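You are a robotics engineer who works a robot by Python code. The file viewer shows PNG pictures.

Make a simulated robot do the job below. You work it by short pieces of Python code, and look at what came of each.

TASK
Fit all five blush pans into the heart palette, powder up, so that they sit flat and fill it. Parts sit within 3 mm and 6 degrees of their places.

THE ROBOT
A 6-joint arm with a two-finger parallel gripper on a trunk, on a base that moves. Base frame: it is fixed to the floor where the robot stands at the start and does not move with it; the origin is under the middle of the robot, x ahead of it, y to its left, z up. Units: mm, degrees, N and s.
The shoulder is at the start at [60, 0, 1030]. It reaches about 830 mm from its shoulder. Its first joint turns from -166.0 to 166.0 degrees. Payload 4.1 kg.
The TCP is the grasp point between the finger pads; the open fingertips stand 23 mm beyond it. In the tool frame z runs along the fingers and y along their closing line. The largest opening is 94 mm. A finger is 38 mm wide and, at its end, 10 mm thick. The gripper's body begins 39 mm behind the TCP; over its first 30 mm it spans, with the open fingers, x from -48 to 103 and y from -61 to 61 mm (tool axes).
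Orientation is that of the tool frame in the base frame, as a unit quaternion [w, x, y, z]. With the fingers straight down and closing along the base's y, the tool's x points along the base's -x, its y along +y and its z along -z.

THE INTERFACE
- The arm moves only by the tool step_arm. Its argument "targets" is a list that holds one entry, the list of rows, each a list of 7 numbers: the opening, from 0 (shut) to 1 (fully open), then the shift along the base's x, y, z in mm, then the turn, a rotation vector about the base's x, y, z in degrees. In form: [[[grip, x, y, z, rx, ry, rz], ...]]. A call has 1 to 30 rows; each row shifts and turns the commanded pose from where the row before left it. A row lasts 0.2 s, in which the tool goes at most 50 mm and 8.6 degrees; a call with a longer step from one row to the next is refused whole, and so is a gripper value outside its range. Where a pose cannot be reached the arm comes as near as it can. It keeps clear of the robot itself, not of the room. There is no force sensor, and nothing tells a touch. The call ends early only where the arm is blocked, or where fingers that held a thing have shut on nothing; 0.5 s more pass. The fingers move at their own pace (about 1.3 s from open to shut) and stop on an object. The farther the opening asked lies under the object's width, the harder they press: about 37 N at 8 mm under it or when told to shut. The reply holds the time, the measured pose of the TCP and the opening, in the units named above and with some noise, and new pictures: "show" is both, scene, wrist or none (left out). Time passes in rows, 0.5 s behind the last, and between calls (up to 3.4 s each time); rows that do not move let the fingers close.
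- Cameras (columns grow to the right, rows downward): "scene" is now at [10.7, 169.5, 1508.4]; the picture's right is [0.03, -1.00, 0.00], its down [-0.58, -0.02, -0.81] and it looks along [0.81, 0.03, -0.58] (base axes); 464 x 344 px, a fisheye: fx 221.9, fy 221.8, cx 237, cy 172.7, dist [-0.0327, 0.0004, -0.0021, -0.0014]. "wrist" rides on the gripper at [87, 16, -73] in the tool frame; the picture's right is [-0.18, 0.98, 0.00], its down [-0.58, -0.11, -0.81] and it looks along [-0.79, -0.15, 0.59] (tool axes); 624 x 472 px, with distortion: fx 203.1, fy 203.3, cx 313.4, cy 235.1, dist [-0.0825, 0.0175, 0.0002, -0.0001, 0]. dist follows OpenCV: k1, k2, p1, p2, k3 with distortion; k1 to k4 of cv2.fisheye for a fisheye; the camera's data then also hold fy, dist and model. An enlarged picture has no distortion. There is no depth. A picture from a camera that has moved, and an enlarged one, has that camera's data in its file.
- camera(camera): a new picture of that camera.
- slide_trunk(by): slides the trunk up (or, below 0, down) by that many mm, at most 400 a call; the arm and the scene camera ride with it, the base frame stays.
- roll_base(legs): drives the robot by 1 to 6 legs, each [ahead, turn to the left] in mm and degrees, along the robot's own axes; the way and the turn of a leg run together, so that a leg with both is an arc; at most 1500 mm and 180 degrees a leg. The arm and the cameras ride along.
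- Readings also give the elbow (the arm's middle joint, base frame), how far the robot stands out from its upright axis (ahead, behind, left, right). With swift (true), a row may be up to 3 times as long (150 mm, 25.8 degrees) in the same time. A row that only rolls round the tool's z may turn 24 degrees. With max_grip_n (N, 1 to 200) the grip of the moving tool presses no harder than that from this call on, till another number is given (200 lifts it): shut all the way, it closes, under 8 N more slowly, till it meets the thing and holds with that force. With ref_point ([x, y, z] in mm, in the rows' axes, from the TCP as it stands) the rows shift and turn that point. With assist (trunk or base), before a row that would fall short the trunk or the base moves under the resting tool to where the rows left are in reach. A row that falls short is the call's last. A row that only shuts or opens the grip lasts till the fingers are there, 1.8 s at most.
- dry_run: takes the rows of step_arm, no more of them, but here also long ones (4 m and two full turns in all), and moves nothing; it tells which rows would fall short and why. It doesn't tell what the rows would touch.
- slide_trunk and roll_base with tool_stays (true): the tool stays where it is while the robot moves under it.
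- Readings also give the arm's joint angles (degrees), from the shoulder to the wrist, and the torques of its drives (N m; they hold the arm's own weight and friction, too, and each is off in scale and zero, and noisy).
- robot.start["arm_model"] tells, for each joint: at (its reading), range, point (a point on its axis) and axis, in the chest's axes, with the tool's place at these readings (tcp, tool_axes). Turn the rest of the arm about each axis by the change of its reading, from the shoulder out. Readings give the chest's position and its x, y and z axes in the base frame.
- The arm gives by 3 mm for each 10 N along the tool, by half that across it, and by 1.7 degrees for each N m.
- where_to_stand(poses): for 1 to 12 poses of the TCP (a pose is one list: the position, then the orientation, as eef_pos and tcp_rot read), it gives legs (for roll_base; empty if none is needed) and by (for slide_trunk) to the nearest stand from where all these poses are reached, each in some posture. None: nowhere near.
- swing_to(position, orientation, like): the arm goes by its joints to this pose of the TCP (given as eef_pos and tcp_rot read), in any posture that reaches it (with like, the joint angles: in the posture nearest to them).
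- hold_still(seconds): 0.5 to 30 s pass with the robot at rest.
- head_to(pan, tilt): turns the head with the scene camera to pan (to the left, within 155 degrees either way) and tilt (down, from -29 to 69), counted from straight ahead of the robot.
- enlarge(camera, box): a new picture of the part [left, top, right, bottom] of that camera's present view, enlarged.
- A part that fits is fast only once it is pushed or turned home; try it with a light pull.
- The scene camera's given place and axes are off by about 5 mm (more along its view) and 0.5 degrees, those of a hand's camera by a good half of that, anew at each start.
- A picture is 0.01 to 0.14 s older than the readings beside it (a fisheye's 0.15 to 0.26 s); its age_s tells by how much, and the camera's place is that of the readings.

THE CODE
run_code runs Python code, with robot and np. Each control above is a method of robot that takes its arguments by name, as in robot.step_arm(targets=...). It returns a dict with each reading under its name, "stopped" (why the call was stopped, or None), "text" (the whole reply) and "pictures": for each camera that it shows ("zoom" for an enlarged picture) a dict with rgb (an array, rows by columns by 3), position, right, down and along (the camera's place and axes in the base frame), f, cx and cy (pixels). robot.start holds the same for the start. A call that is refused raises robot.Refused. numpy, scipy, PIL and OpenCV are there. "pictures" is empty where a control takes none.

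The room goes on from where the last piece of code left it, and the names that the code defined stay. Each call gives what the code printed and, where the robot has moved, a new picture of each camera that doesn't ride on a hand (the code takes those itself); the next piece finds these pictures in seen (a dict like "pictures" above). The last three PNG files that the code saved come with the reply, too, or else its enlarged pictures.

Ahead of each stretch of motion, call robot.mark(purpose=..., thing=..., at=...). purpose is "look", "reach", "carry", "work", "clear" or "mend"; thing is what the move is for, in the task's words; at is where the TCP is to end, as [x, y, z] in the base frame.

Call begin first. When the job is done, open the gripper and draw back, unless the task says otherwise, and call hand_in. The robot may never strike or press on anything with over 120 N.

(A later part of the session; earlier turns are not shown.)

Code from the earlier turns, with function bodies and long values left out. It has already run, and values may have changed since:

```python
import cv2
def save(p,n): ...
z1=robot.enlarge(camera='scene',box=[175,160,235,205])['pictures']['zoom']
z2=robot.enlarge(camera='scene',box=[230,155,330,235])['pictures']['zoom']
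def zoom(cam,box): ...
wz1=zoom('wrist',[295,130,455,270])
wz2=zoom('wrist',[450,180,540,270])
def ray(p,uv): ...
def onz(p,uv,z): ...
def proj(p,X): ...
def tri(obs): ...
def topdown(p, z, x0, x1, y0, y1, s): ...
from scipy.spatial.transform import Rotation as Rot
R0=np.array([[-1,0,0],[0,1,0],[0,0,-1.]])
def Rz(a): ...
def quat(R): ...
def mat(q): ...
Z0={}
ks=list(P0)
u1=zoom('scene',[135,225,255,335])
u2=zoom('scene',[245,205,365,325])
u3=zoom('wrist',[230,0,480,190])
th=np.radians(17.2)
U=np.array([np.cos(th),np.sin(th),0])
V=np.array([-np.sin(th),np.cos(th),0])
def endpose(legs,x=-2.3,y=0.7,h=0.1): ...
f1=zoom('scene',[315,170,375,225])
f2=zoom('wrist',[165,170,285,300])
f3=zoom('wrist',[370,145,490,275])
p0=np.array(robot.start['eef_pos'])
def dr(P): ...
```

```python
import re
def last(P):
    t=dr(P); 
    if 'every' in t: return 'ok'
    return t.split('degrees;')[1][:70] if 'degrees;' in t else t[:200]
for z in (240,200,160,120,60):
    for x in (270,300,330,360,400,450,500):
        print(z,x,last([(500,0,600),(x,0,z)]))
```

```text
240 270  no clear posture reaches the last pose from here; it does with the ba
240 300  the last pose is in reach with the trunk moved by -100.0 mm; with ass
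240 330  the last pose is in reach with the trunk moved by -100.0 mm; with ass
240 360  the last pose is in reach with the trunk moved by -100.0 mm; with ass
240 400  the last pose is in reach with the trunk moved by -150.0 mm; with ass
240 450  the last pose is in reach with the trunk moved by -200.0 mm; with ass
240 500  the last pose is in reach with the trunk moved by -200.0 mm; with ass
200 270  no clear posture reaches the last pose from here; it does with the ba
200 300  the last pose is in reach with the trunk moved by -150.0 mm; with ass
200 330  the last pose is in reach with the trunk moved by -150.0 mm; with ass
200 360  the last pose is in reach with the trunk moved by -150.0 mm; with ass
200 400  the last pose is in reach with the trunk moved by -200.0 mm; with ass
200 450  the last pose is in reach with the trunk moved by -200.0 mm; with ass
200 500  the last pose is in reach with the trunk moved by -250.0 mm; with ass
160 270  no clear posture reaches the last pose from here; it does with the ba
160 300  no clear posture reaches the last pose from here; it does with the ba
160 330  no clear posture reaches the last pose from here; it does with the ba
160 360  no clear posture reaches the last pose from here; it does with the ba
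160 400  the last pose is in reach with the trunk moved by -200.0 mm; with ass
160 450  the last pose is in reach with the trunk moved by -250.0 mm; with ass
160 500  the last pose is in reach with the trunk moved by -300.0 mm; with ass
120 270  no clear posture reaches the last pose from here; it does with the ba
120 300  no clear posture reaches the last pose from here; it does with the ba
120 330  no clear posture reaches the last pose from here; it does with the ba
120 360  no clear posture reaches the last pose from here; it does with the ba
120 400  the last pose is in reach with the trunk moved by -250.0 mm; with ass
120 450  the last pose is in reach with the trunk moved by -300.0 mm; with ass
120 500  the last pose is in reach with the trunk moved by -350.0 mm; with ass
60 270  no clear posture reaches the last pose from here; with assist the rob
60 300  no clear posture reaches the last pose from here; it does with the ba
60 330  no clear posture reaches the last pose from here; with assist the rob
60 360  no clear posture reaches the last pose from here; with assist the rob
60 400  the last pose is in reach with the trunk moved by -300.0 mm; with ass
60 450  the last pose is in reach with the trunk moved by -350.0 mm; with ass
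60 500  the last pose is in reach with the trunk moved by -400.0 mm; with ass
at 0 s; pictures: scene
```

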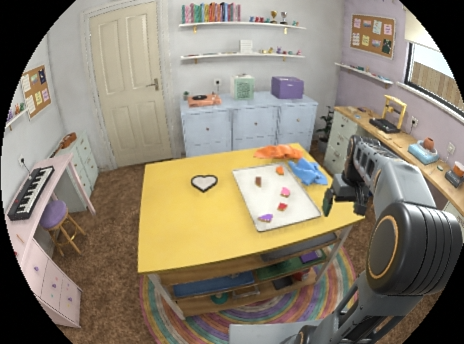

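```python
def ok(X,rz=0):
    rows=[[1]+list(map(float,np.array([500,0,600])-p0))+[0,0,rz/2],[1]+list(map(float,np.array(X)-[500,0,600]))+[0,0,rz/2]]
    t=robot.dry_run(targets=[rows])['text']
    return 'no clear posture' not in t
for rz in (0,160,90):
    for z in (130,60):
        print(rz,z,[(x,int(ok((x,0,z),rz))) for x in range(300,460,10)])
    print(rz,[(z,int(ok((330,0,z),rz))) for z in range(150,220,10)])
```

```text
0 130 [(300, 0), (310, 0), (320, 0), (330, 0), (340, 0), (350, 0), (360, 0), (370, 0), (380, 1), (390, 1), (400, 1), (410, 1), (420, 1), (430, 1), (440, 1), (450, 1)]
0 60 [(300, 0), (310, 0), (320, 0), (330, 0), (340, 0), (350, 0), (360, 0), (370, 0), (380, 1), (390, 1), (400, 1), (410, 1), (420, 1), (430, 1), (440, 1), (450, 1)]
0 [(150, 0), (160, 0), (170, 0), (180, 0), (190, 0), (200, 1), (210, 1)]
160 130 [(300, 0), (310, 1), (320, 1), (330, 1), (340, 1), (350, 1), (360, 1), (370, 1), (380, 1), (390, 1), (400, 1), (410, 1), (420, 1), (430, 1), (440, 1), (450, 1)]
160 60 [(300, 0), (310, 1), (320, 1), (330, 1), (340, 1), (350, 1), (360, 1), (370, 1), (380, 1), (390, 1), (400, 1), (410, 1), (420, 1), (430, 1), (440, 1), (450, 1)]
160 [(150, 1), (160, 1), (170, 1), (180, 1), (190, 1), (200, 1), (210, 1)]
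90 130 [(300, 0), (310, 0), (320, 1), (330, 1), (340, 1), (350, 1), (360, 1), (370, 1), (380, 1), (390, 1), (400, 1), (410, 1), (420, 1), (430, 1), (440, 1), (450, 1)]
90 60 [(300, 0), (310, 0), (320, 1), (330, 1), (340, 1), (350, 1), (360, 1), (370, 1), (380, 1), (390, 1), (400, 1), (410, 1), (420, 1), (430, 1), (440, 1), (450, 1)]
90 [(150, 1), (160, 1), (170, 1), (180, 1), (190, 1), (200, 1), (210, 1)]
at 0 s; pictures: scene
```

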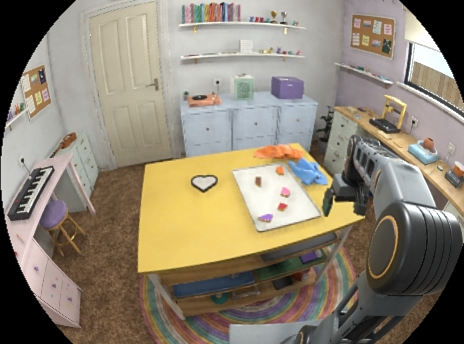

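```python
from scipy.optimize import least_squares, minimize
lsd=cv2.createLineSegmentDetector()
def segs(p,minl=40):
    g=cv2.cvtColor(p['rgb'],cv2.COLOR_RGB2GRAY); L=lsd.detect(g)[0]
    if L is None: return []
    L=L.reshape(-1,4); out=[]
    for l in L:
        n=np.hypot(l[2]-l[0],l[3]-l[1])
        if n<minl: continue
        d=ray(p,l.reshape(2,2)); N=np.cross(d[0],d[1]); out.append((N/np.linalg.norm(N),n))
    return out
def vert(pics):
    A=[];W=[]
    for p in pics:
        for N,n in segs(p):
            if abs(N[2])<0.035: A.append(N);W.append(min(n,200)/100)
    A=np.array(A);W=np.array(W)
    r=least_squares(lambda v:(A@np.array([v[0],v[1],1]))*W,[0,0],loss='cauchy',f_scale=0.001)
    J=r.jac; print(len(A),'vertical in nominal frame (deg)',np.degrees(r.x),'sd',np.degrees(0.001*np.sqrt(np.diag(np.linalg.inv(J.T@J)))))
    return r.x
SP=[zoom('scene',b) for b in ([80,5,170,95],[85,80,175,170],[175,70,255,160],[245,70,325,160],[320,5,410,95],[310,90,390,180],[15,60,105,150],[10,170,100,320])]+[u1,u2]
vs=vert(SP)
WP=[zoom('wrist',b) for b in ([0,70,160,240],[465,250,624,400],[480,340,624,470],[0,230,180,400],[225,80,300,190],[90,150,230,290])]
vw=vert(WP)
Rt=mat(robot.start['tcp_rot'])
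pts=[p0+Rt@np.array(t) for t in [(19,47,23),(19,57,23),(-19,57,23),(19,-47,23)]]
print(proj(f1,pts)*2); print(proj(f3,[p0+Rt@np.array(t) for t in [(19,47,23),(19,57,23),(-19,47,23)]])+[624,0]); print(proj(f2,[p0+Rt@np.array(t) for t in [(19,-47,23),(19,-57,23),(-19,-47,23)]]))
for a in (30,45,60):
    print(a,[(r,int(ok((r*np.cos(np.radians(a)),r*np.sin(np.radians(a)),100),a))) for r in range(360,520,15)])
```

```text
232 vertical in nominal frame (deg) [-0.44  0.02] sd [0.02 0.01]
83 vertical in nominal frame (deg) [ 0.34 -0.33] sd [0.02 0.02]
[[204.5  710.04]
 [159.97 708.99]
 [109.18 586.42]
 [625.19 719.92]]
[[786.39  62.11]
 [854.66  51.  ]
 [762.78 231.69]]
[[333.95  58.14]
 [281.06  66.75]
 [426.32 196.32]]
30 [(360, 0), (375, 0), (390, 0), (405, 0), (420, 0), (435, 1), (450, 1), (465, 1), (480, 1), (495, 1), (510, 1)]
45 [(360, 0), (375, 0), (390, 0), (405, 0), (420, 0), (435, 1), (450, 1), (465, 1), (480, 1), (495, 1), (510, 1)]
60 [(360, 0), (375, 0), (390, 1), (405, 1), (420, 1), (435, 1), (450, 1), (465, 1), (480, 1), (495, 1), (510, 1)]
at 0 s; pictures: scene, 251_zoom.png, 252_zoom.png, 253_zoom.png
```

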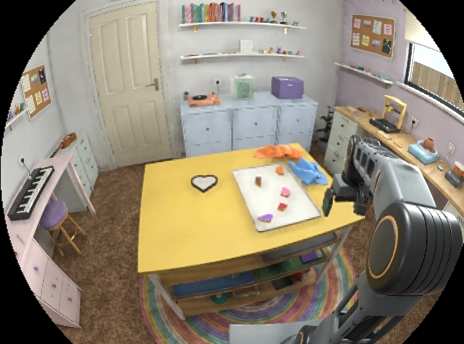

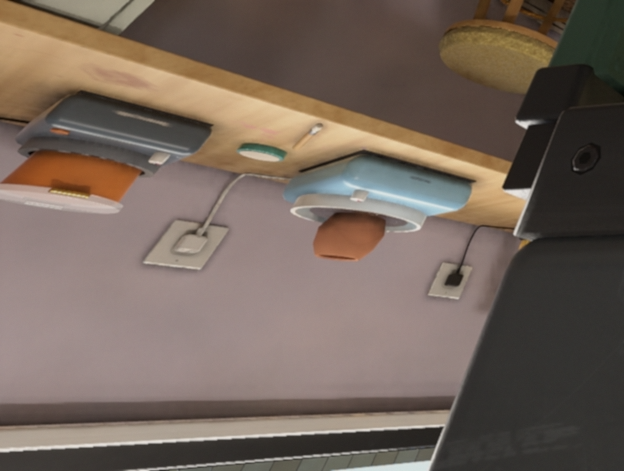

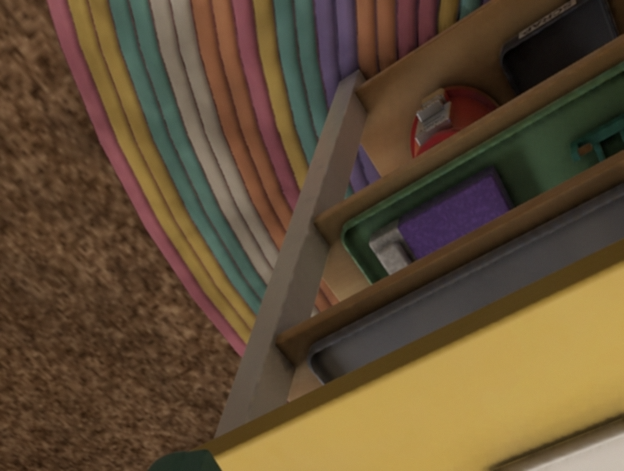

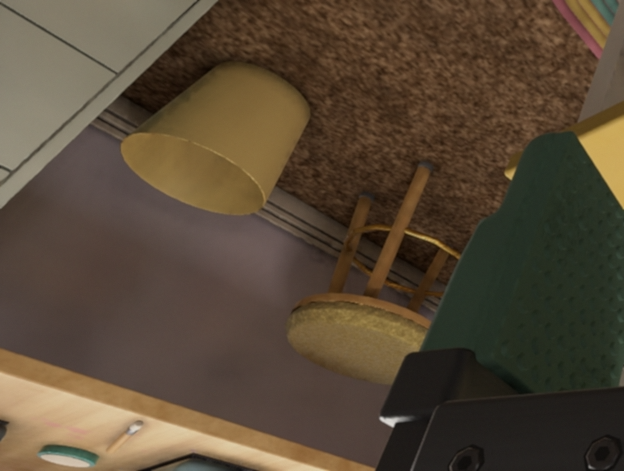

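```python
def corr(p,e):
    # e: rotation (deg) and shift (mm) in the camera's own axes
    M=np.stack([p['right'],p['down'],p['along']],1); uu,_,vv=np.linalg.svd(M); M=uu@vv
    M2=M@Rot.from_rotvec(np.radians(e[:3])).as_matrix()
    q=dict(p); q['position']=p['position']+M@e[3:6]; q['right'],q['down'],q['along']=M2.T
    return q
def Mof(p): return np.stack([p['right'],p['down'],p['along']],1)
pairs=[((z1,(229,296)),(wz2,(371,164))),((z1,(229,311)),(wz2,(361,148))),((z1,(229,286)),(wz2,(361,179))),((z1,(235,197)),(wz2,(279,277))),
((z2,(232,287)),(wz1,(304,232))),((z2,(206,279)),(wz1,(338,237))),((z2,(252,267)),(wz1,(271,261))),((z2,(217,256)),(wz1,(313,270))),((z2,(227,189)),(wz1,(275,353))),((z2,(218,216)),(wz1,(297,321))),
((u2,((1370-928)/2,474/2)),(WP[4],(340,81))),((f1,(746/2,708/2)),(WP[5],(505,172)))]
tips=[(f1,(19,47,23),(186/2,662/2)),(f1,(19,57,23),(144/2,660/2)),(f1,(-19,57,23),(97/2,545/2)),(f3,(19,47,23),(801-624,69)),(f3,(-19,47,23),(776-624,228)),(f2,(19,-47,23),(354,61)),(f2,(-19,-47,23),(438,193))]
def res(e,show=False):
    es,ew=e[:6],e[6:]; r=[]
    for i,((a,ua),(b,ub)) in enumerate(pairs):
        A,B=corr(a,es),corr(b,ew); X,d=tri([(A,ua),(B,ub)])
        r+=list((proj(A,X)[0]-ua)/1.0)+list((proj(B,X)[0]-ub)/1.0)
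        if i==10: r.append((X[2]-2)/5)
        if show: print(X,round(d[0],2),'u,v',round(X@U),round(X@V))
    for p,t,uv in tips:
        sc_=p is f1; d=(proj(corr(p,es if sc_ else ew),p0+Rt@np.array(t))[0]-uv); r+=list(d/(3 if sc_ else 4))
        if show: print(d)
    for p,e_,v,s in ((z1,es,vs,0.04),(wz1,ew,vw,0.1)):
        w=Mof(corr(p,e_))@Mof(p).T@np.array([v[0],v[1],1]); r+=list(np.degrees(w[:2])/s)
    r+=list(es/[.5,.5,.5,5,5,8])+list(ew/[.3,.3,.3,3,3,4])
    return np.array(r)
sol=least_squares(res,np.zeros(12)); print(sol.x,sol.cost); res(sol.x,True); ES,EW=sol.x[:6],sol.x[6:]
print(np.sqrt(np.diag(np.linalg.inv(sol.jac.T@sol.jac))))
```

```text
[-0.43  0.13  0.16 -0.17  4.25 -4.3  -0.35 -0.18 -0.28 -2.25 -0.65 -1.62] 8.591334825227362
[802.91 354.98 810.16] 0.57 u,v 872 102
[802.19 355.85 798.52] 0.17 u,v 872 103
[814.27 356.6  809.98] 0.32 u,v 883 100
[914.86 368.23 805.3 ] 0.41 u,v 983 81
[686.58 -15.32 812.87] 0.53 u,v 651 -218
[695.72  10.14 813.97] 0.28 u,v 668 -196
[712.55 -39.43 815.24] 0.26 u,v 669 -248
[730.25  -5.67 813.58] 0.19 u,v 696 -221
[843.69 -32.19 811.77] 0.23 u,v 796 -280
[793.39 -14.94 814.61] 0.47 u,v 753 -249
[ 672.83 -408.06    3.17] 0.01 u,v 522 -589
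[ 624.92 -417.2   806.72] 0.59 u,v 474 -583
[1.96 1.11]
[0.95 1.67]
[-0.47 -0.76]
[ 0.15 -2.44]
[-1.73  4.98]
[-0.17 -2.33]
[3.39 1.64]
[0.04 0.19 0.14 2.11 1.02 3.62 0.07 0.19 0.13 0.56 0.45 0.89]
at 0 s; pictures: none, as the robot has not moved
```

```python
cs=lambda p:corr(p,ES); cw=lambda p:corr(p,EW)
for a,b in [((u2,((1357-928)/2,461/2)),(WP[4],(357,91))),((u2,((1422-928)/2,320/2)),(WP[4],(315,220))),((u2,((1482-928)/2,212/2)),(WP[4],(275,343)))]:
    X,d=tri([(cs(a[0]),a[1]),(cw(b[0]),b[1])]); print(X,d[0],X@U,X@V)
E=np.vstack([onz(cs(u1),[(174/2,335/2),(927/2,150/2)],799),onz(cs(u2),[(0,268/2),((1637-928)/2,95/2)],799)]); print(E@np.array([U,V]).T)
print(onz(cs(u1),[(421/2,672/2),(452/2,666/2)],2)@np.array([U,V]).T)
print(onz(cs(u1),[(447/2,642/2),(927/2,497/2)],65)@np.array([U,V]).T)
print(onz(cw(u3),[(1045-928,257),(1425-928,2)],65)@np.array([U,V]).T)
for x in (704,708,712): print(x,dr([(x,0,845)])[:110])
```

```text
[ 678.99 -386.     26.59] 1.3982499154170462 534.4792148988411 -569.524004627195
[ 671.08 -376.02  373.88] 2.6211929654199215 529.8782136862492 -557.6431050127176
[ 680.13 -386.26  562.07] 1.0308210545585677 535.4917222805075 -570.108085383005
[[ 484.74  421.62]
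 [ 481.33  -59.47]
 [ 483.19   33.67]
 [ 477.9  -591.14]]
[[530.71 419.4 ]
 [527.25 388.21]]
[[ 528.73  382.7 ]
 [ 520.93 -131.56]]
[[ 521.23 -553.51]
 [ 520.18  172.65]]
704 every row is in reach
708 every row is in reach
712 every row is in reach
at 0 s; pictures: scene
```

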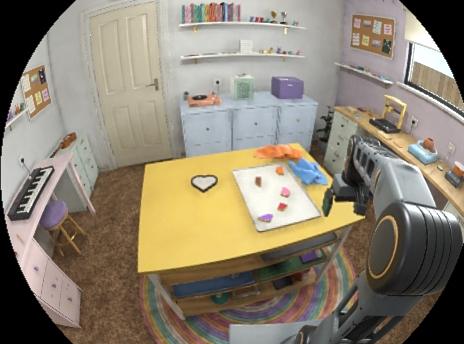

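```python
robot.mark(purpose='reach',thing='blush pans and heart palette',at=[675,62,1102])
r=robot.roll_base(legs=[[150,16.7],[103,0]]); print(r['text'])
x,y,h=r['robot x, y, heading']; print(x*U[0]+y*U[1],x*V[0]+y*V[1])
```

```text
clock: 2.5
eef_pos: [675.1, 57.8, 1101.4]
tcp_rot: [0.0, -0.143, 0.99, 0.0]
opening: 93.9
joint angles: [18.0, 0.7, 0.0, 106.8, 0.0, 72.4, -18.0]
joint torques: [-0.63, -12.32, -0.31, -8.76, -0.01, 0.08, 0.09]
elbow: [344.1, 64.9, 1340.2]
trunk travel left (down, up): [-460.0, 130.0]
robot x, y, heading: [247.0, 50.7, 16.4]
stands out: [462.0, 261.0, 280.0, 268.0]
chest position: [245.2, 50.3, 1035.1]
chest axes: [[0.9588, 0.284, 0.0002], [-0.284, 0.9588, -0.0003], [-0.0003, 0.0003, 1.0]]
head pan, tilt: [2.0, 36.4]
250.94615358145205 -24.607275401276702
at 3 s; pictures: scene
```

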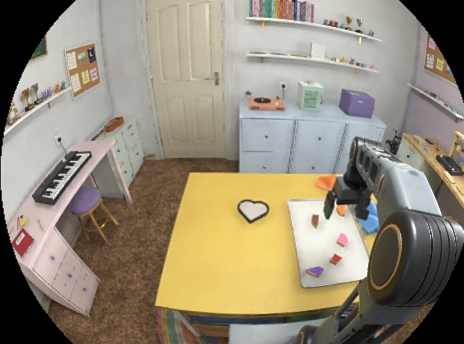

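```python
st1=r; sc1=seen['scene']
P1=dict(purple=(643,68),red=(712,-12),pink=(815,-39),brown=(890,88),orange=(990,-35),pal=(872,365))
Z1={}
for k,(x,y) in P1.items():
    u,v=proj(cs(sc1),[x,y,808])[0]; h=20
    Z1[k]=zoom('scene',[u-h,v-h,u+h,v+h]); print(k,Z1[k]['f'],Z1[k]['position'],Z1[k]['along']*100)
save(np.vstack([np.hstack([Z1[k]['rgb'] for k in ks[:3]]),np.hstack([Z1[k]['rgb'] for k in ks[3:]])]),'a.png')
rr=robot.camera(camera='wrist'); w1=rr['pictures']['wrist']; print(rr['text'])
W1={}
for k,(x,y) in P1.items():
    u,v=proj(cw(w1),[x,y,808])[0]; h=30
    W1[k]=zoom('wrist',[u-h,v-h,u+h,v+h]); print(k,W1[k]['f'])
save(np.vstack([np.hstack([W1[k]['rgb'] for k in ks[:3]]),np.hstack([W1[k]['rgb'] for k in ks[3:]])]),'b.png'); save(w1,'c.png')
```

```text
purple 1711.3 [ 226.1  221.7 1510.6] [ 76.38  25.49 -59.3 ]
red 1654.9 [ 226.1  221.7 1510.6] [ 76.38  25.49 -59.3 ]
pink 1692.1 [ 226.1  221.7 1510.6] [ 76.38  25.49 -59.3 ]
brown 1730.9 [ 226.1  221.7 1510.6] [ 76.38  25.49 -59.3 ]
orange 1730.9 [ 226.1  221.7 1510.6] [ 76.38  25.49 -59.3 ]
pal 1730.9 [ 226.1  221.7 1510.6] [ 76.38  25.49 -59.3 ]
taken
purple 1335.1
red 1393.8
pink 1488.3
brown 1564.0
orange 1570.9
pal 1496.6
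at 3 s; pictures: a.png, b.png, c.png
```

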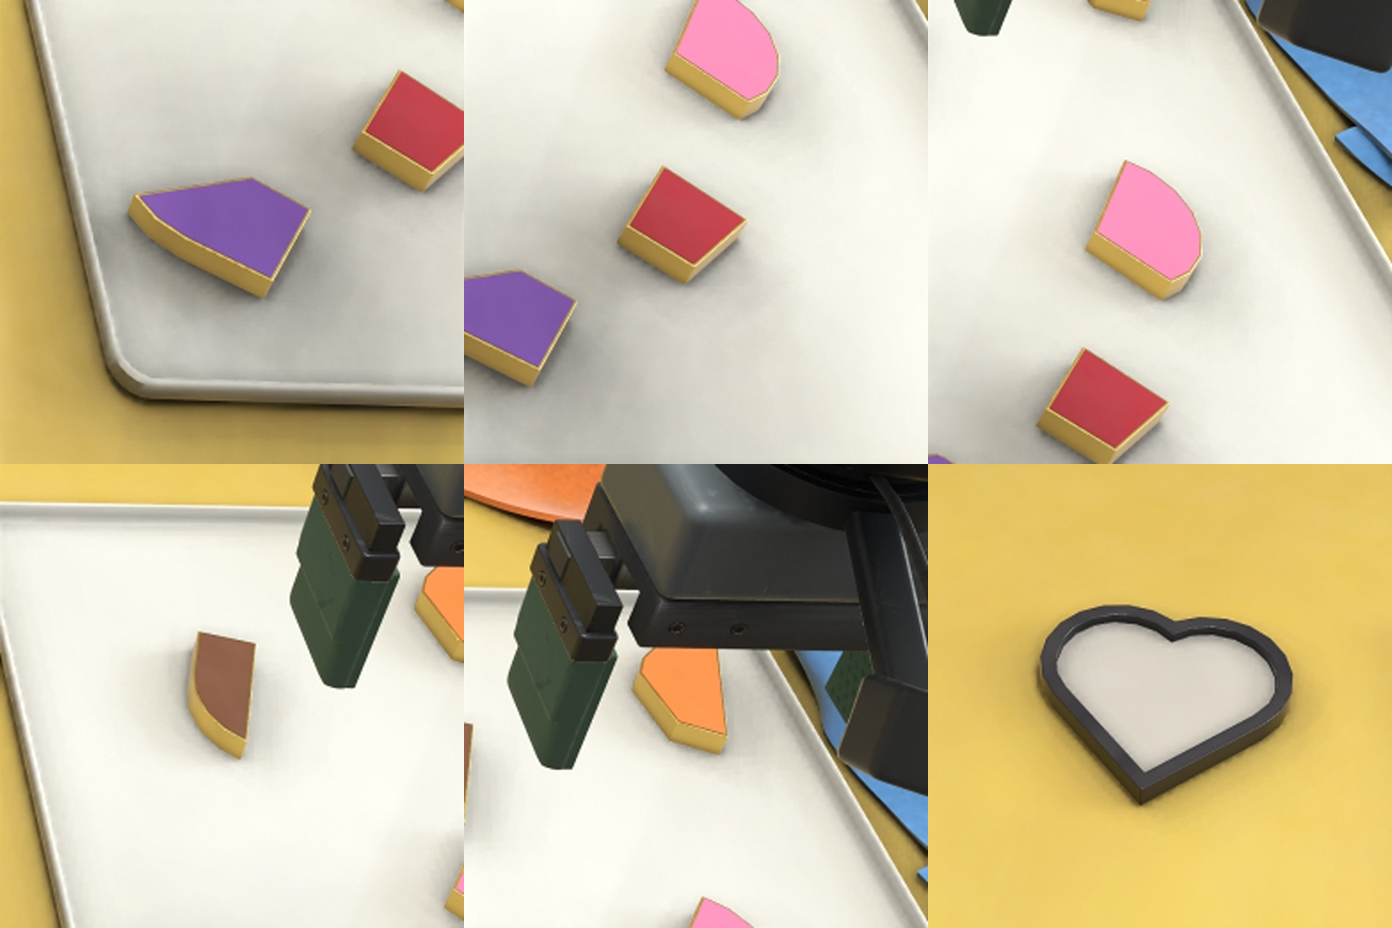

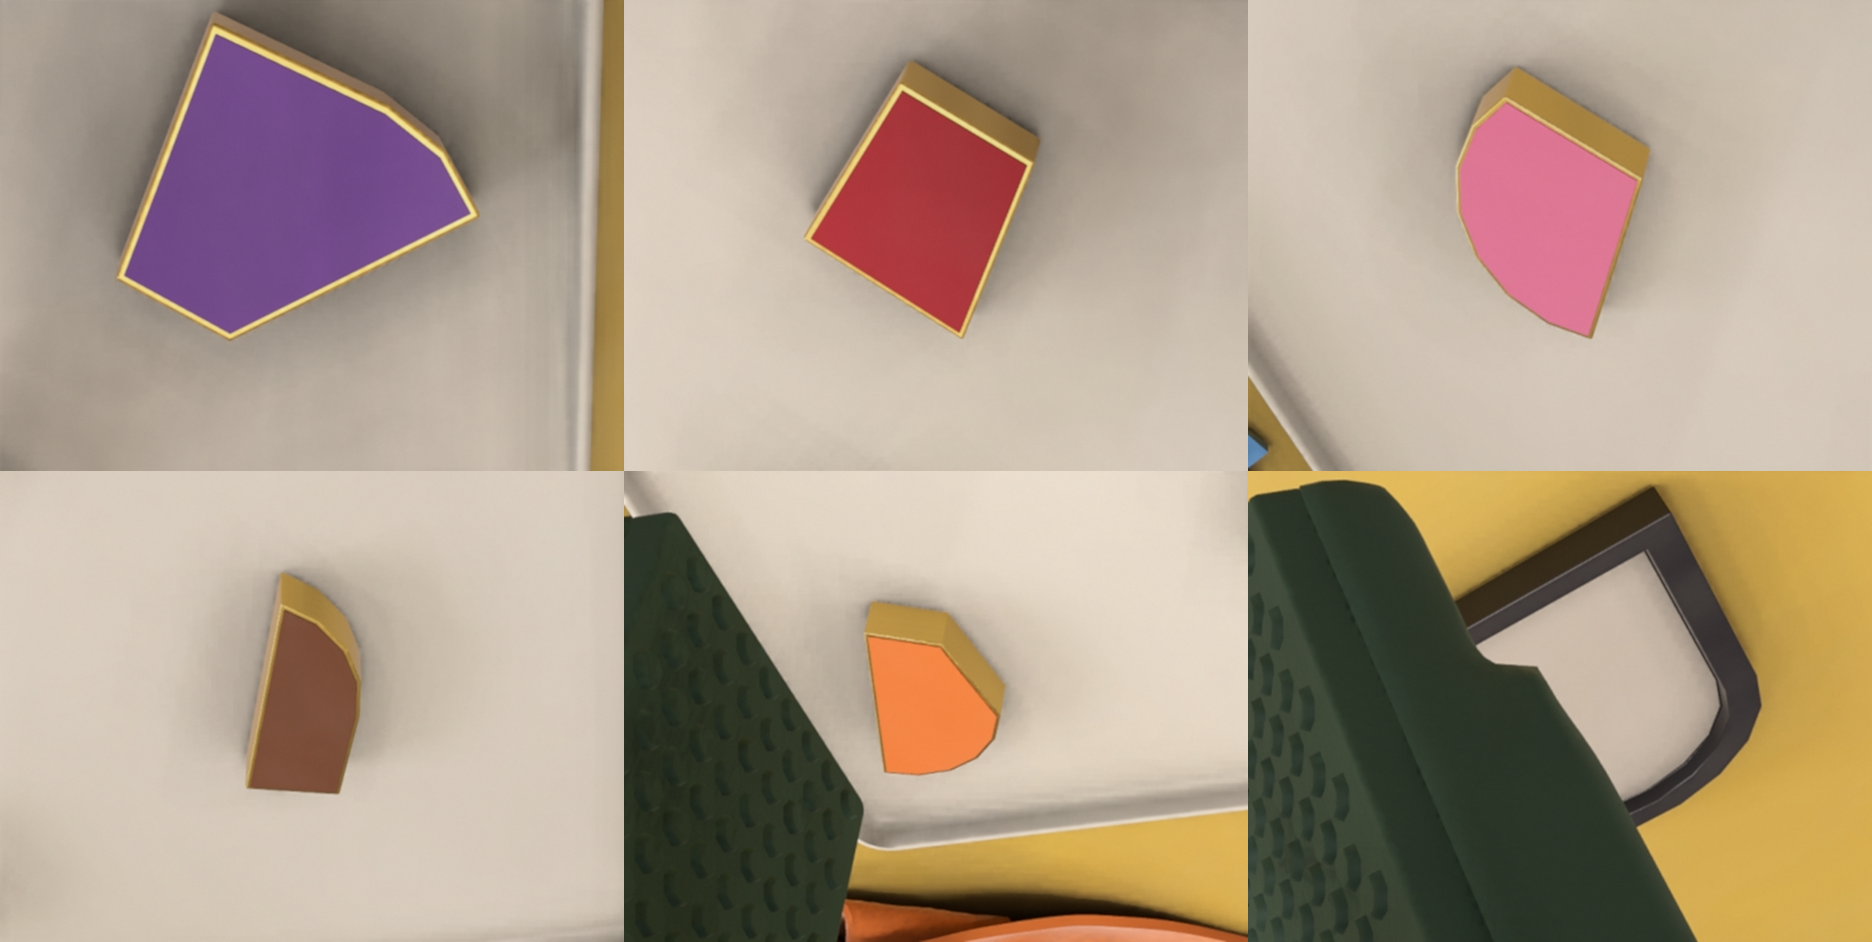

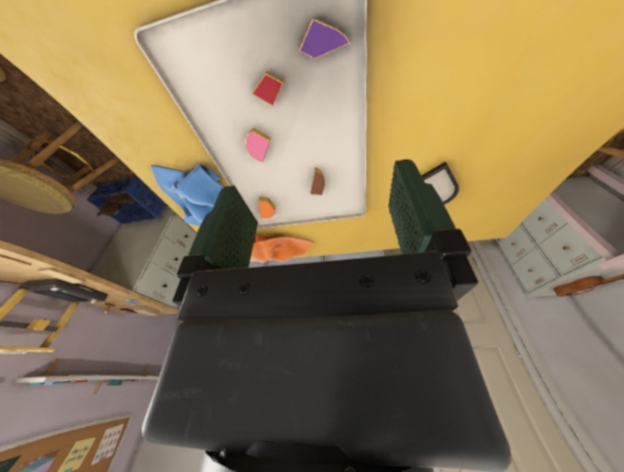

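```python
off=lambda L,o:[(a-o[0],b-o[1]) for a,b in L]
WT=dict(purple=[(213,25),(118,278),(230,340),(478,215),(445,153),(388,105)],
red=off([(901,84),(805,238),(963,339),(1033,163)],(624,0)),
pink=off([(1642,179),(1505,97),(1472,126),(1456,167),(1458,212),(1476,256),(1507,294),(1547,323),(1592,339)],(1248,0)),
brown=off([(282,604),(249,788),(339,794),(358,717),(358,683),(345,650),(318,622)],(0,471)),
orange=off([(999,716),(942,645),(866,633),(885,772),(919,775),(950,770),(977,758),(994,739)],(624,471)))
OBS=[] # (view id, pic, pan, vertex, top?, uv)
for k,L in WT.items():
    for i,uv in enumerate(L): OBS.append(('w1',W1[k],k,i,1,uv))
for k,i,uv in [('purple',0,(215,12)),('red',0,(287,60)),('red',3,(416,137)),('pink',1,(268,66)),('pink',0,(402,147)),('brown',0,(281,102)),('orange',2,(247,130)),('orange',1,(322,141)),('orange',0,(381,215))]: OBS.append(('w1',W1[k],k,i,0,uv))
o={'purple':(0,0),'red':(464,0),'pink':(928,0),'brown':(0,464),'orange':(464,464)}
for k,i,t,uv in [('purple',3,1,(136,195)),('purple',2,1,(252,177)),('purple',1,1,(312,210)),('purple',0,1,(272,280)),('purple',3,0,(128,212)),('purple',0,0,(264,298)),
('red',2,1,(663,166)),('red',1,1,(747,220)),('red',0,1,(695,268)),('red',3,1,(626,225)),('red',0,0,(685,284)),('red',3,0,(617,241)),
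('pink',8,1,(1125,160)),('pink',0,1,(1094,232)),('pink',1,1,(1174,282)),('pink',0,0,(1086,249)),('pink',1,0,(1165,299)),
('brown',2,1,(199,632)),('brown',1,1,(256,644)),('brown',0,1,(246,740)),('brown',0,0,(241,759)),
('orange',2,1,(727,735)),('orange',1,1,(678,721)),('orange',0,1,(640,671)),('orange',2,0,(721,754)),('orange',1,0,(672,740)),('orange',0,0,(633,689))]:
    OBS.append(('s1',Z1[k],k,i,t,(uv[0]-o[k][0],uv[1]-o[k][1])))
SP1=[zoom('scene',b) for b in ([140,0,235,90],[145,75,235,165],[235,90,320,175],[310,60,400,150],[40,30,140,130],[50,110,150,250],[10,200,110,320])]
vs1=vert(SP1)
WP1=[zoom('wrist',b) for b in ([490,170,624,300],[480,280,624,470],[0,250,180,420],[100,190,200,310])]
vw1=vert(WP1)
names=list(WT); idx={}; n=0
for k in names: idx[k]=n; n+=len(WT[k])
xy0=np.vstack([onz(cw(W1[k]),WT[k],814)[:,:2] for k in names])
def res2(x,show=False):
    r=list(res(x[:12])); ds,dw=x[12:18],x[18:24]; zt,zb=x[24:26]; xy=x[26:].reshape(-1,2)
    E={'s1':x[:6]+ds,'w1':x[6:12]+dw}
    for v,p,k,i,t,uv in OBS:
        d=proj(corr(p,E[v]),[*xy[idx[k]+i],zt if t else zb])[0]-uv; r+=list(d/0.8)
        if show and abs(d).max()>1.2: print(v,k,i,t,d)
    for p,e_,v,s in ((Z1['red'],E['s1'],vs1,0.04),(W1['red'],E['w1'],vw1,0.1)):
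        w=Mof(corr(p,e_))@Mof(p).T@np.array([v[0],v[1],1]); r+=list(np.degrees(w[:2])/s)
    r+=list(ds/[.1,.1,.1,.5,.5,.5])+list(dw/[.1,.1,.1,.7,.7,.7])
    return np.array(r)
s2=least_squares(res2,np.r_[ES,EW,np.zeros(12),814,800,xy0.ravel()]); print(s2.x[:24].reshape(4,6),s2.x[24:26],s2.cost); res2(s2.x,True)
print(np.sqrt(np.diag(np.linalg.inv(s2.jac.T@s2.jac)))[:26])
XY={k:s2.x[26:].reshape(-1,2)[idx[k]:idx[k]+len(WT[k])] for k in names}
for k in names:
    e=np.roll(XY[k],-1,0)-XY[k]; print(k,XY[k].mean(0),np.linalg.norm(e,axis=1),np.degrees(np.arctan2(e[:,1],e[:,0])))
save(cv2.resize(Z1['pal']['rgb'][120:360,90:380],None,fx=5,fy=5,interpolation=cv2.INTER_CUBIC),'a.png')
save(cv2.resize(W1['red']['rgb'][40:360,160:440],None,fx=4,fy=4,interpolation=cv2.INTER_CUBIC),'b.png')
save(cv2.resize(W1['pal']['rgb'][0:380,190:540],None,fx=3,fy=3,interpolation=cv2.INTER_CUBIC),'c.png')
```

```text
163 vertical in nominal frame (deg) [-0.45 -0.03] sd [0.02 0.01]
65 vertical in nominal frame (deg) [ 0.53 -0.24] sd [0.01 0.01]
[[-0.42  0.1   0.15  0.52  4.29 -4.03]
 [-0.39 -0.2  -0.27 -2.14 -0.82 -1.53]
 [-0.02 -0.03  0.05  0.06  0.05 -0.05]
 [-0.12 -0.02  0.01  0.15  0.09  0.08]] [812.9  798.45] 58.47274634948772
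w1 red 0 1 [-0.22 -1.24]
w1 purple 0 0 [-0.64  1.27]
w1 red 3 0 [0.14 1.72]
w1 orange 2 0 [1.23 0.35]
s1 red 0 1 [ 0.27 -1.26]
s1 red 3 0 [0.51 1.75]
s1 pink 1 1 [-1.3 -0. ]
s1 pink 1 0 [-2.68  1.  ]
s1 brown 0 1 [1.27 0.36]
s1 orange 2 1 [1.41 0.62]
s1 orange 2 0 [-1.45  0.07]
s1 orange 1 0 [-1.3  -0.14]
[0.03 0.18 0.13 2.03 0.96 3.19 0.06 0.18 0.13 0.53 0.43 0.88 0.04 0.06 0.06 0.48 0.47 0.49 0.07 0.08 0.07 0.64 0.6  0.69 2.51 2.6 ]
purple [636.56  66.9 ] [38.13 24.08 50.92 11.13 12.84 33.45] [ -24.07   73.51  116.79 -131.88 -112.39 -101.  ]
red [705.57 -14.03] [37.98 37.24 39.47 28.87] [ -38.47   63.85  154.38 -111.45]
pink [809.97 -49.4 ] [36.02 11.99 12.38 12.22 12.3  12.31 12.41 12.43 51.05] [-118.23  -47.44  -27.42   -7.34   12.24   31.96   50.99   73.02  160.34]
brown [882.85  89.71] [67.83 28.24 30.63 12.51 12.33 12.28 11.56] [  -2.46   91.12  177.52 -171.46 -154.17 -134.32 -113.19]
orange [996.32 -34.06] [36.61 23.87 68.38 11.84 11.83 12.44 12.48 11.92] [-152.07  -95.87   -0.71   88.46  109.63  127.45  149.03  168.07]
at 3 s; pictures: a.png, b.png, c.png
```

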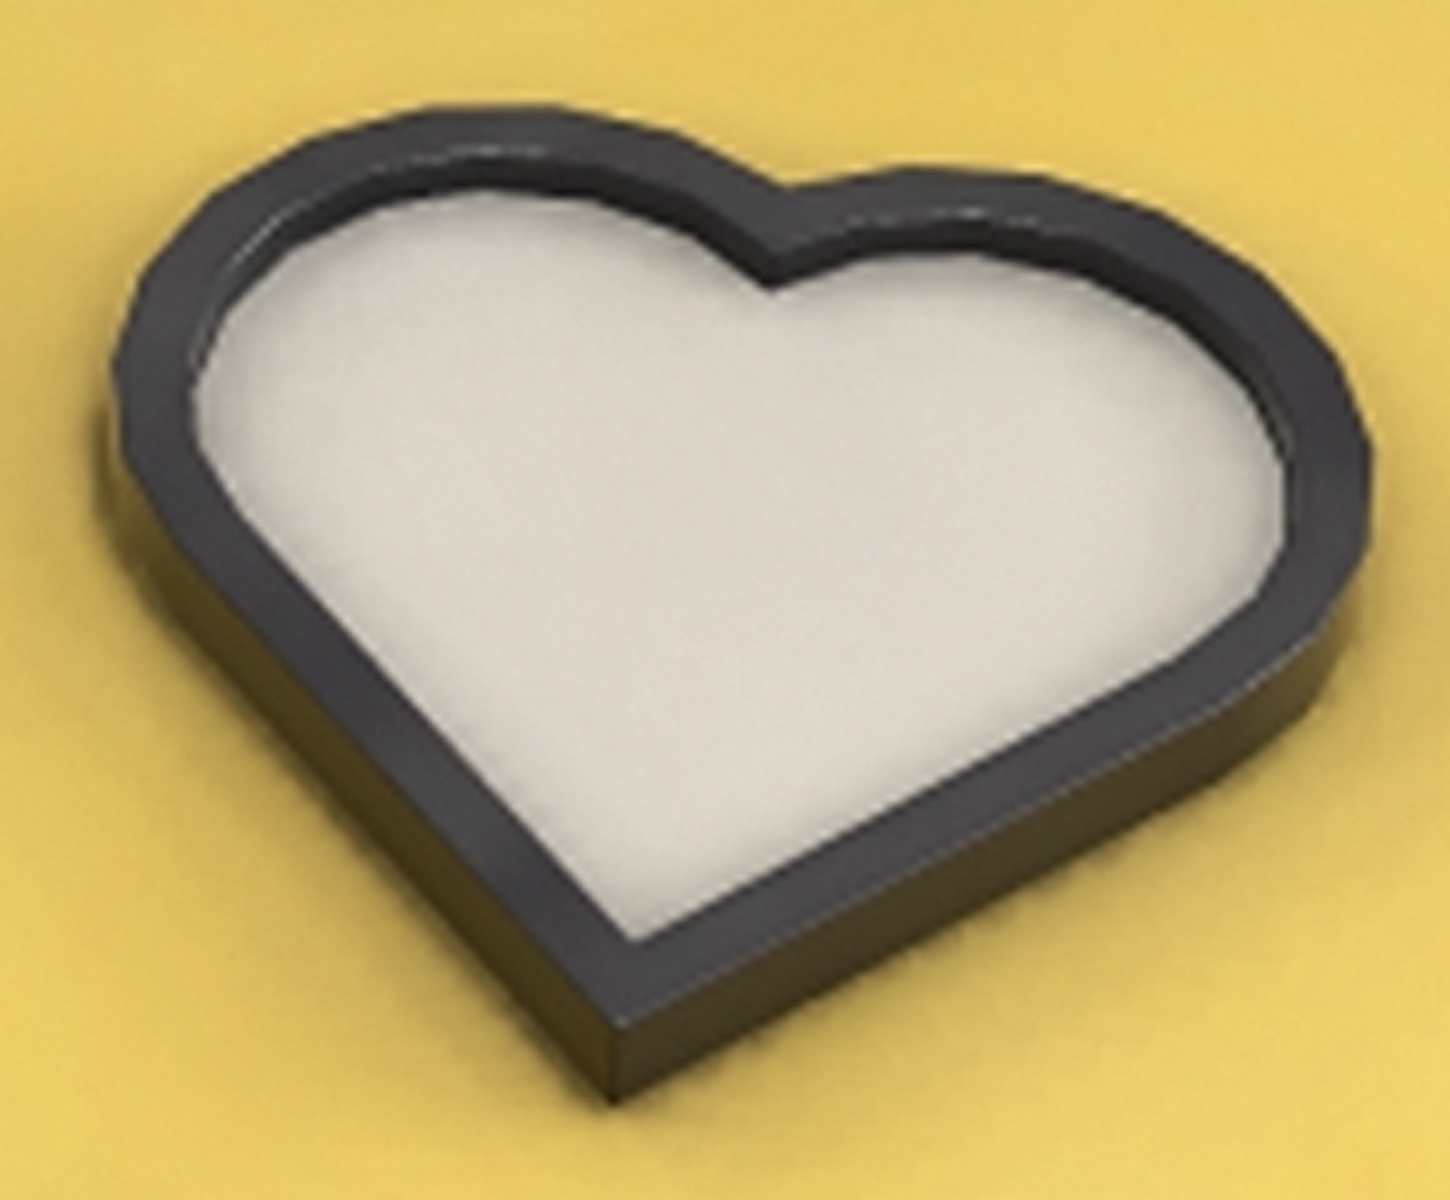

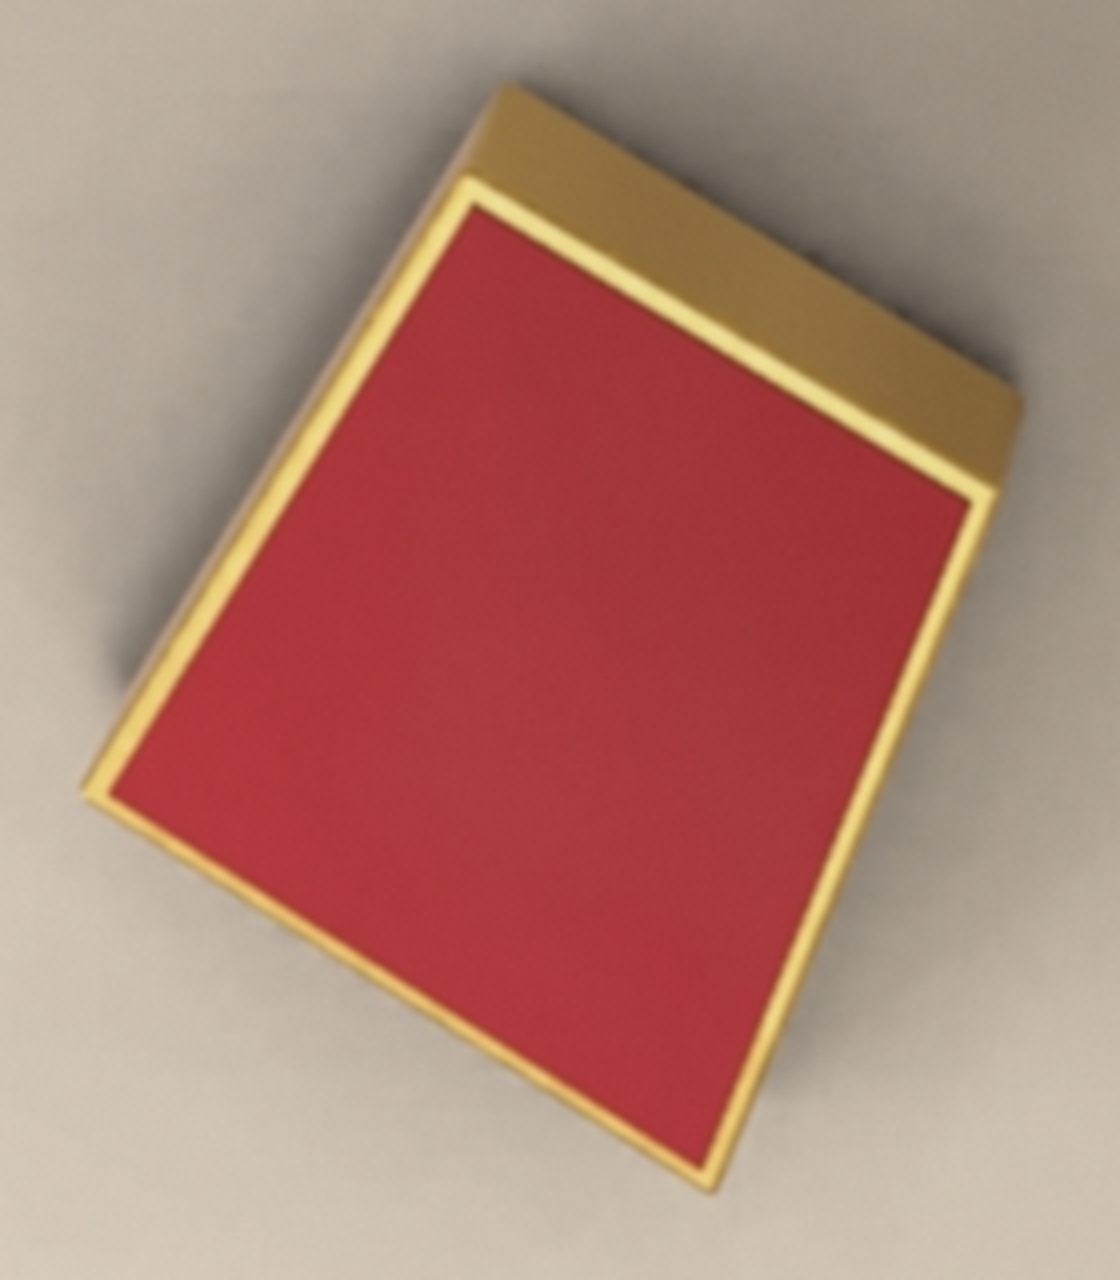

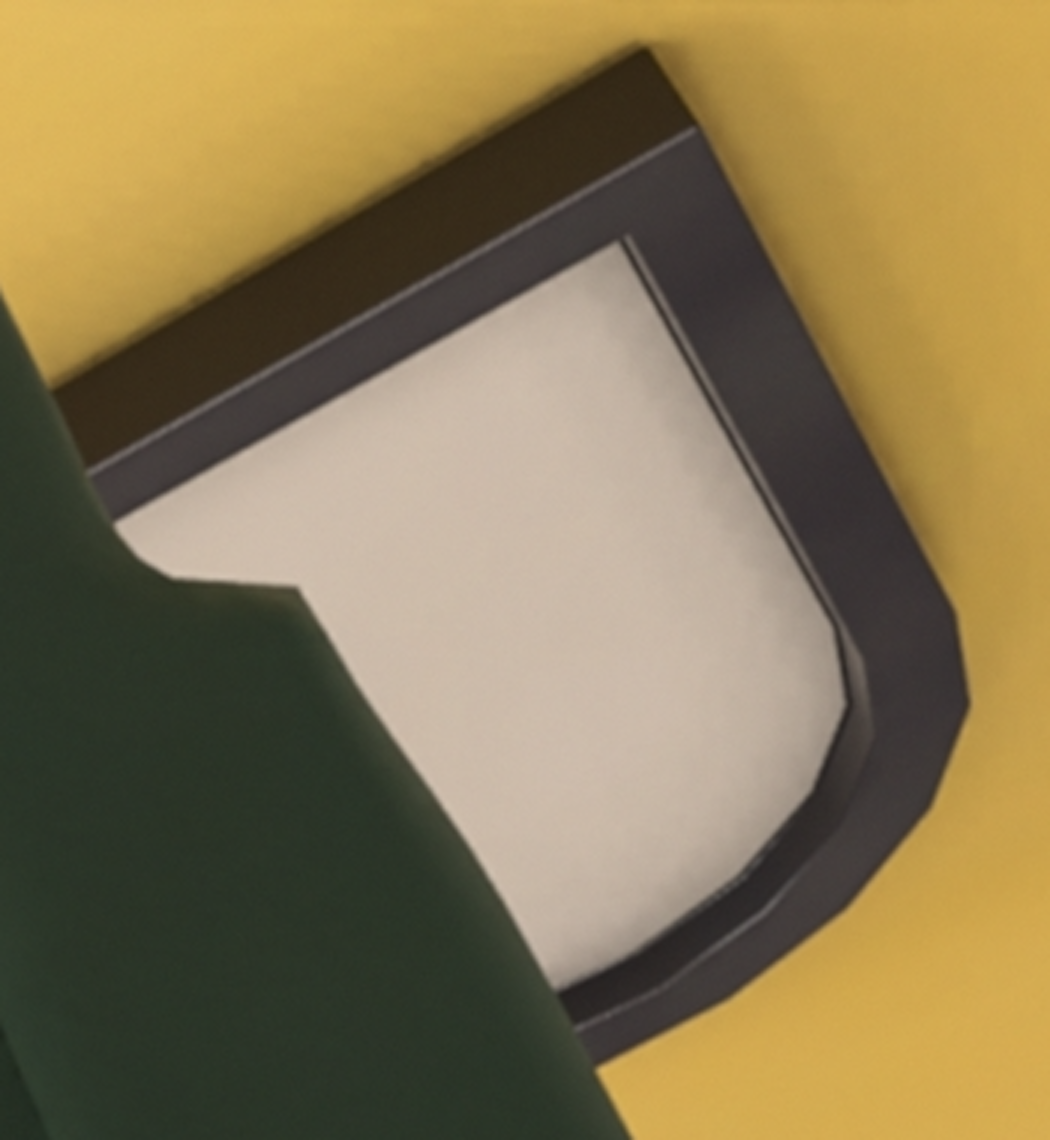

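```python
from scipy.ndimage import map_coordinates, gaussian_filter
def offs(P,d):
    # CCW polygon, outward offset d (scalar or per-edge)
    e=np.roll(P,-1,0)-P; n=np.stack([e[:,1],-e[:,0]],1); n/=np.linalg.norm(n,axis=1,keepdims=True)
    c=(n*P).sum(1)+d; n0=np.roll(n,1,0); c0=np.roll(c,1)
    det=n0[:,0]*n[:,1]-n0[:,1]*n[:,0]
    return np.stack([(c0*n[:,1]-c*n0[:,1])/det,(n0[:,0]*c-n[:,0]*c0)/det],1)
def heart(a):
    s=a/np.sqrt(2); t=np.radians(135-20*np.arange(10))
    L=np.stack([1.5*s+a/2*np.cos(t),0.5*s+a/2*np.sin(t)],1)
    return np.vstack([[[0,0]],(L*[1,-1])[:9],L[::-1]])-[60,0]   # 0 tip,1 right corner,10 notch,19 left corner
def tf2(P,q):
    c,s=np.cos(np.radians(q[2])),np.sin(np.radians(q[2])); return np.asarray(P)@np.array([[c,s],[-s,c]])+q[:2]
def z3(P,z): return np.c_[P,np.full(len(P),z)]
def facing(P,cam):
    e=np.roll(P,-1,0)-P; n=np.stack([e[:,1],-e[:,0]],1); n/=np.linalg.norm(n,axis=1,keepdims=True)
    d=cam[:2]-(P+e/2); return (n*d).sum(1)/np.linalg.norm(d,axis=1)
_lab={}
def lab(p):
    k=id(p['rgb'])
    if k not in _lab: _lab[k]=(p['rgb'],gaussian_filter(cv2.cvtColor(p['rgb'].astype(np.float32)/255,cv2.COLOR_RGB2Lab),(0.7,0.7,0)))
    return _lab[k][1]
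def findedge(p,A,B,wv,w,thr,step=4,test=None,trim=0.1):
    # A->B edge of a CCW polygon seen from above; profile runs from inside to outside; wv: Lab weights, edge = biggest drop
    a,b=proj(p,np.array([A,B])); L=np.linalg.norm(b-a)
    if L<3 or L>5000: return np.zeros((0,2))
    t=(b-a)/L; n=np.array([-t[1],t[0]]); s=np.linspace(trim,1-trim,max(2,min(40,int(L/step))))
    o=np.arange(-w-4,w+4.01,0.25); Q=a+s[:,None,None]*(b-a)+o[None,:,None]*n
    H,W=p['rgb'].shape[:2]; okk=((Q[...,0]>1)&(Q[...,0]<W-2)&(Q[...,1]>1)&(Q[...,1]<H-2)).all(1); Q=Q[okk]
    if not len(Q): return np.zeros((0,2))
    I=lab(p); F3=np.stack([map_coordinates(I[...,c],[Q[...,1],Q[...,0]],order=1) for c in range(3)],-1)
    F=wv(F3) if callable(wv) else F3@np.array(wv,float)
    G=-gaussian_filter(F,(0,3),order=(0,1))*4; out=[]
    for q,g,f in zip(Q,G,F3):
        j=16+np.argmax(g[16:-16])
        if g[j]<thr or j==16 or j==len(g)-17: continue
        if test and not test(f[j-16],f[j+16]): continue
        d=0.5*(g[j-1]-g[j+1])/(g[j-1]-2*g[j]+g[j+1]); out.append(q[j]+d*0.25*n)
    return np.array(out).reshape(-1,2)
def linres(p,A,B,pts):
    a,b=proj(p,np.array([A,B])); t=(b-a)/np.linalg.norm(b-a); return (pts-a)@np.array([-t[1],t[0]])
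tfloor=lambda i,o: i[0]>40 and np.hypot(i[1],i[2])<22 and o[0]<42 and o[1]>-3 and abs(o[2])<14
touter=lambda i,o: i[0]<45 and i[1]>-3 and o[2]>30
def palsegs(q,sh,cam,fix=None):
    # q: x,y,heading,z_floor ; sh: a, clearance offset, rim width, depth, floor thickness
    Hh=heart(sh[0]); I=tf2(offs(Hh,sh[1]),q[:3]); O=tf2(offs(Hh,sh[1]+sh[2]),q[:3]); fc=facing(I,cam) if fix is None else fix; out=[]
    for i in range(20):
        j=(i+1)%20; zi=q[3]+sh[3] if fc[i]>0 else q[3]; zo=q[3]-sh[4] if fc[i]>0 else q[3]+sh[3]
        out.append((np.r_[I[i],zi],np.r_[I[j],zi],(1,0,0),tfloor)); out.append((np.r_[O[i],zo],np.r_[O[j],zo],(-1,0,0),touter))
    return out,fc
E1s=s2.x[:6]+s2.x[12:18]; E1w=s2.x[6:12]+s2.x[18:24]
pv=corr(Z1['pal'],E1s); pw=corr(W1['pal'],E1w)
tip=onz(pv,[(90+633/5,120+942/5)],808)[0]; no=onz(pv,[(90+775/5,120+293/5)],802)[0]; hd=np.degrees(np.arctan2(*(no-tip)[1::-1])); print(tip,no,hd)
x=np.r_[tip[:2]+60*np.array([np.cos(np.radians(hd)),np.sin(np.radians(hd))]),hd,802,71,0.5,8,6,6,0,0,0,0]
views=lambda x:[pv,corr(pw,np.r_[x[9:11],0,0,0,0]),corr(cs(Z0['pal']),np.r_[x[11:13],0,0,0,0])]
for w in (8,5,2.5,2):
    M=[]
    for p in views(x):
        sg,fc=palsegs(x[:4],x[4:9],p['position']); M.append((fc,[findedge(p,A,B,wv,w,3,test=t) for A,B,wv,t in sg]))
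    def f(x):
        r=[]
        for p,(fc,m) in zip(views(x),M):
            sg,_=palsegs(x[:4],x[4:9],p['position'],fc); r+=[linres(p,s[0],s[1],pt) for s,pt in zip(sg,m) if len(pt)]
        return np.concatenate(r+[x[9:13]/0.1*0.3])
    s=least_squares(f,x,loss='soft_l1',f_scale=0.4); x=s.x; print(x,len(s.fun),np.sqrt(np.mean(s.fun**2)))
PQ=x[:4].copy(); SH=x[4:9].copy()
```

```text
[813.92 356.62 808.  ] [916.61 367.86 802.  ] 6.245377911147038
[874.   363.99   6.76 803.1   71.9    0.41   9.32   5.16   6.87   0.08   0.15  -0.05   0.02] 752 0.862415184490266
[873.4  363.87   6.79 803.63  72.     0.3    9.31   5.15   6.78   0.08   0.18  -0.05   0.02] 758 0.8704458737461251
[872.62 363.6    6.83 804.61  71.85   0.32   9.27   5.16   6.58   0.08   0.24  -0.04   0.01] 724 0.6778373963850016
[872.19 363.42   6.84 805.11  71.84   0.29   9.24   5.16   6.4    0.08   0.26  -0.03   0.01] 691 0.34572424752323927
at 3 s; pictures: none, as the robot has not moved
```

```python
def area(P): return 0.5*np.sum(P[:,0]*np.roll(P[:,1],-1)-P[:,1]*np.roll(P[:,0],-1))
print({k:round(area(XY[k])) for k in names})
# pan edge -> heart edge
HE={'red':{1:19,2:0},'purple':{3:17,4:18,5:19},'pink':{i:9+i for i in range(1,8)},'brown':{2:0,3:1,4:2,5:3,6:4},'orange':{3:5,4:6,5:7,6:8,7:9}}
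PE=[('red',0,'purple',0),('red',3,'brown',1),('purple',1,'orange',1),('purple',2,'pink',8),('pink',0,'orange',0),('orange',2,'brown',0)]
def edist(P,i,Q):
    a,b=P[i],P[(i+1)%len(P)]; t=(b-a)/np.linalg.norm(b-a); return (np.atleast_2d(Q)-a)@np.array([t[1],-t[0]])
def ends(P,i): return P[[i,(i+1)%len(P)]]
def layout(LOC,REC,show=True):
    x0=[]
    for k in names:
        i,j=list(HE[k].items())[-1]; e=np.diff(ends(LOC[k],i),axis=0)[0]; h=np.diff(ends(REC,j),axis=0)[0]
        a=np.degrees(np.arctan2(h[1],h[0])-np.arctan2(e[1],e[0])); x0+=[0,0,(a+180)%360-180]
    def f(x,show=False):
        Wd={k:tf2(LOC[k],x[3*n:3*n+3]) for n,k in enumerate(names)}; r=[]
        for k in names:
            d=np.concatenate([-edist(REC,j,ends(Wd[k],i)) for i,j in HE[k].items()]); r+=list(d-x[15])
            if show: print(k,d)
        for a,i,b,j in PE:
            d=edist(Wd[a],i,ends(Wd[b],j)); r+=list(d-x[16])
            if show: print(a,b,d)
        return np.array(r)
    s=least_squares(f,np.r_[x0,0.5,1]); print('rim gap, pan gap',s.x[15:]); f(s.x,show)
    return {k:s.x[3*n:3*n+3] for n,k in enumerate(names)}
REC=offs(heart(SH[0]),SH[1]); LOC={k:XY[k]-XY[k].mean(0) for k in names}
LQ=layout(LOC,REC); print(LQ)
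MOD={k:tf2(LOC[k],LQ[k]) for k in names}   # each pan in the heart's frame
COL=dict(purple=(150,90,200),red=(200,40,50),pink=(250,130,180),brown=(130,75,50),orange=(250,140,60))
def plot(polys,s=7):
    im=np.full((1100,1100,3),255,np.uint8); m=lambda P:np.round(np.c_[550-P[:,1]*s,550-P[:,0]*s]*16).astype(np.int32)
    for P,c,fill in polys:
        if fill: cv2.fillPoly(im,[m(P)],c,cv2.LINE_AA,4)
        else: cv2.polylines(im,[m(P)],True,c,1,cv2.LINE_AA,4)
    return im
save(plot([(REC,(0,0,0),0),(offs(REC,SH[2]),(0,0,0),0)]+[(MOD[k],COL[k],1) for k in names]),'a.png')
for k in names: print(k,MOD[k].round(1).tolist())
```

```text
{'purple': 1650, 'red': 1259, 'pink': 2003, 'brown': 1617, 'orange': 2212}
rim gap, pan gap [0.45 1.34]
purple [0.47 0.35 0.52 0.27 0.28 0.46]
red [0.61 0.38 0.23 0.36]
pink [0.37 0.39 0.35 0.38 0.36 0.4  0.47 0.42 0.52 0.41 0.56 0.24 0.39 0.51]
brown [0.28 0.46 0.51 0.81 0.86 0.57 0.62 0.3  0.39 0.32]
orange [0.38 0.29 0.3  0.45 0.67 0.36 0.56 0.59 0.76 0.59]
red purple [1.21 1.14]
red brown [1.53 1.33]
purple orange [1.22 1.41]
purple pink [1.22 1.03]
pink orange [1.41 1.26]
orange brown [1.72 1.64]
{'purple': array([ -5.71,  33.63, -33.7 ]), 'red': array([-34.65,  -2.  , 160.8 ]), 'pink': array([ 35.84,  33.21, 102.53]), 'brown': array([  3.15, -45.81, 137.82]), 'orange': array([ 33.85, -20.93, -43.87])}
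purple [[-32.7, 27.1], [-12.4, -5.2], [6.2, 10.2], [12.3, 60.8], [1.5, 58.0], [-9.2, 50.9]]
red [[-13.2, -6.0], [-33.5, 26.1], [-60.0, -0.1], [-32.0, -27.9]]
pink [[7.2, 10.3], [41.9, 0.5], [48.7, 10.4], [51.9, 22.3], [50.8, 34.5], [45.6, 45.6], [37.0, 54.4], [25.9, 60.0], [13.5, 60.9]]
brown [[35.7, -55.3], [-12.5, -7.6], [-31.1, -28.9], [-9.3, -50.5], [1.1, -57.4], [12.9, -60.9], [25.2, -60.1]]
orange [[41.9, -1.0], [6.7, 9.1], [-11.5, -6.3], [37.2, -54.3], [45.6, -46.0], [50.5, -35.2], [51.9, -22.9], [48.6, -10.8]]
at 3 s; pictures: a.png
```

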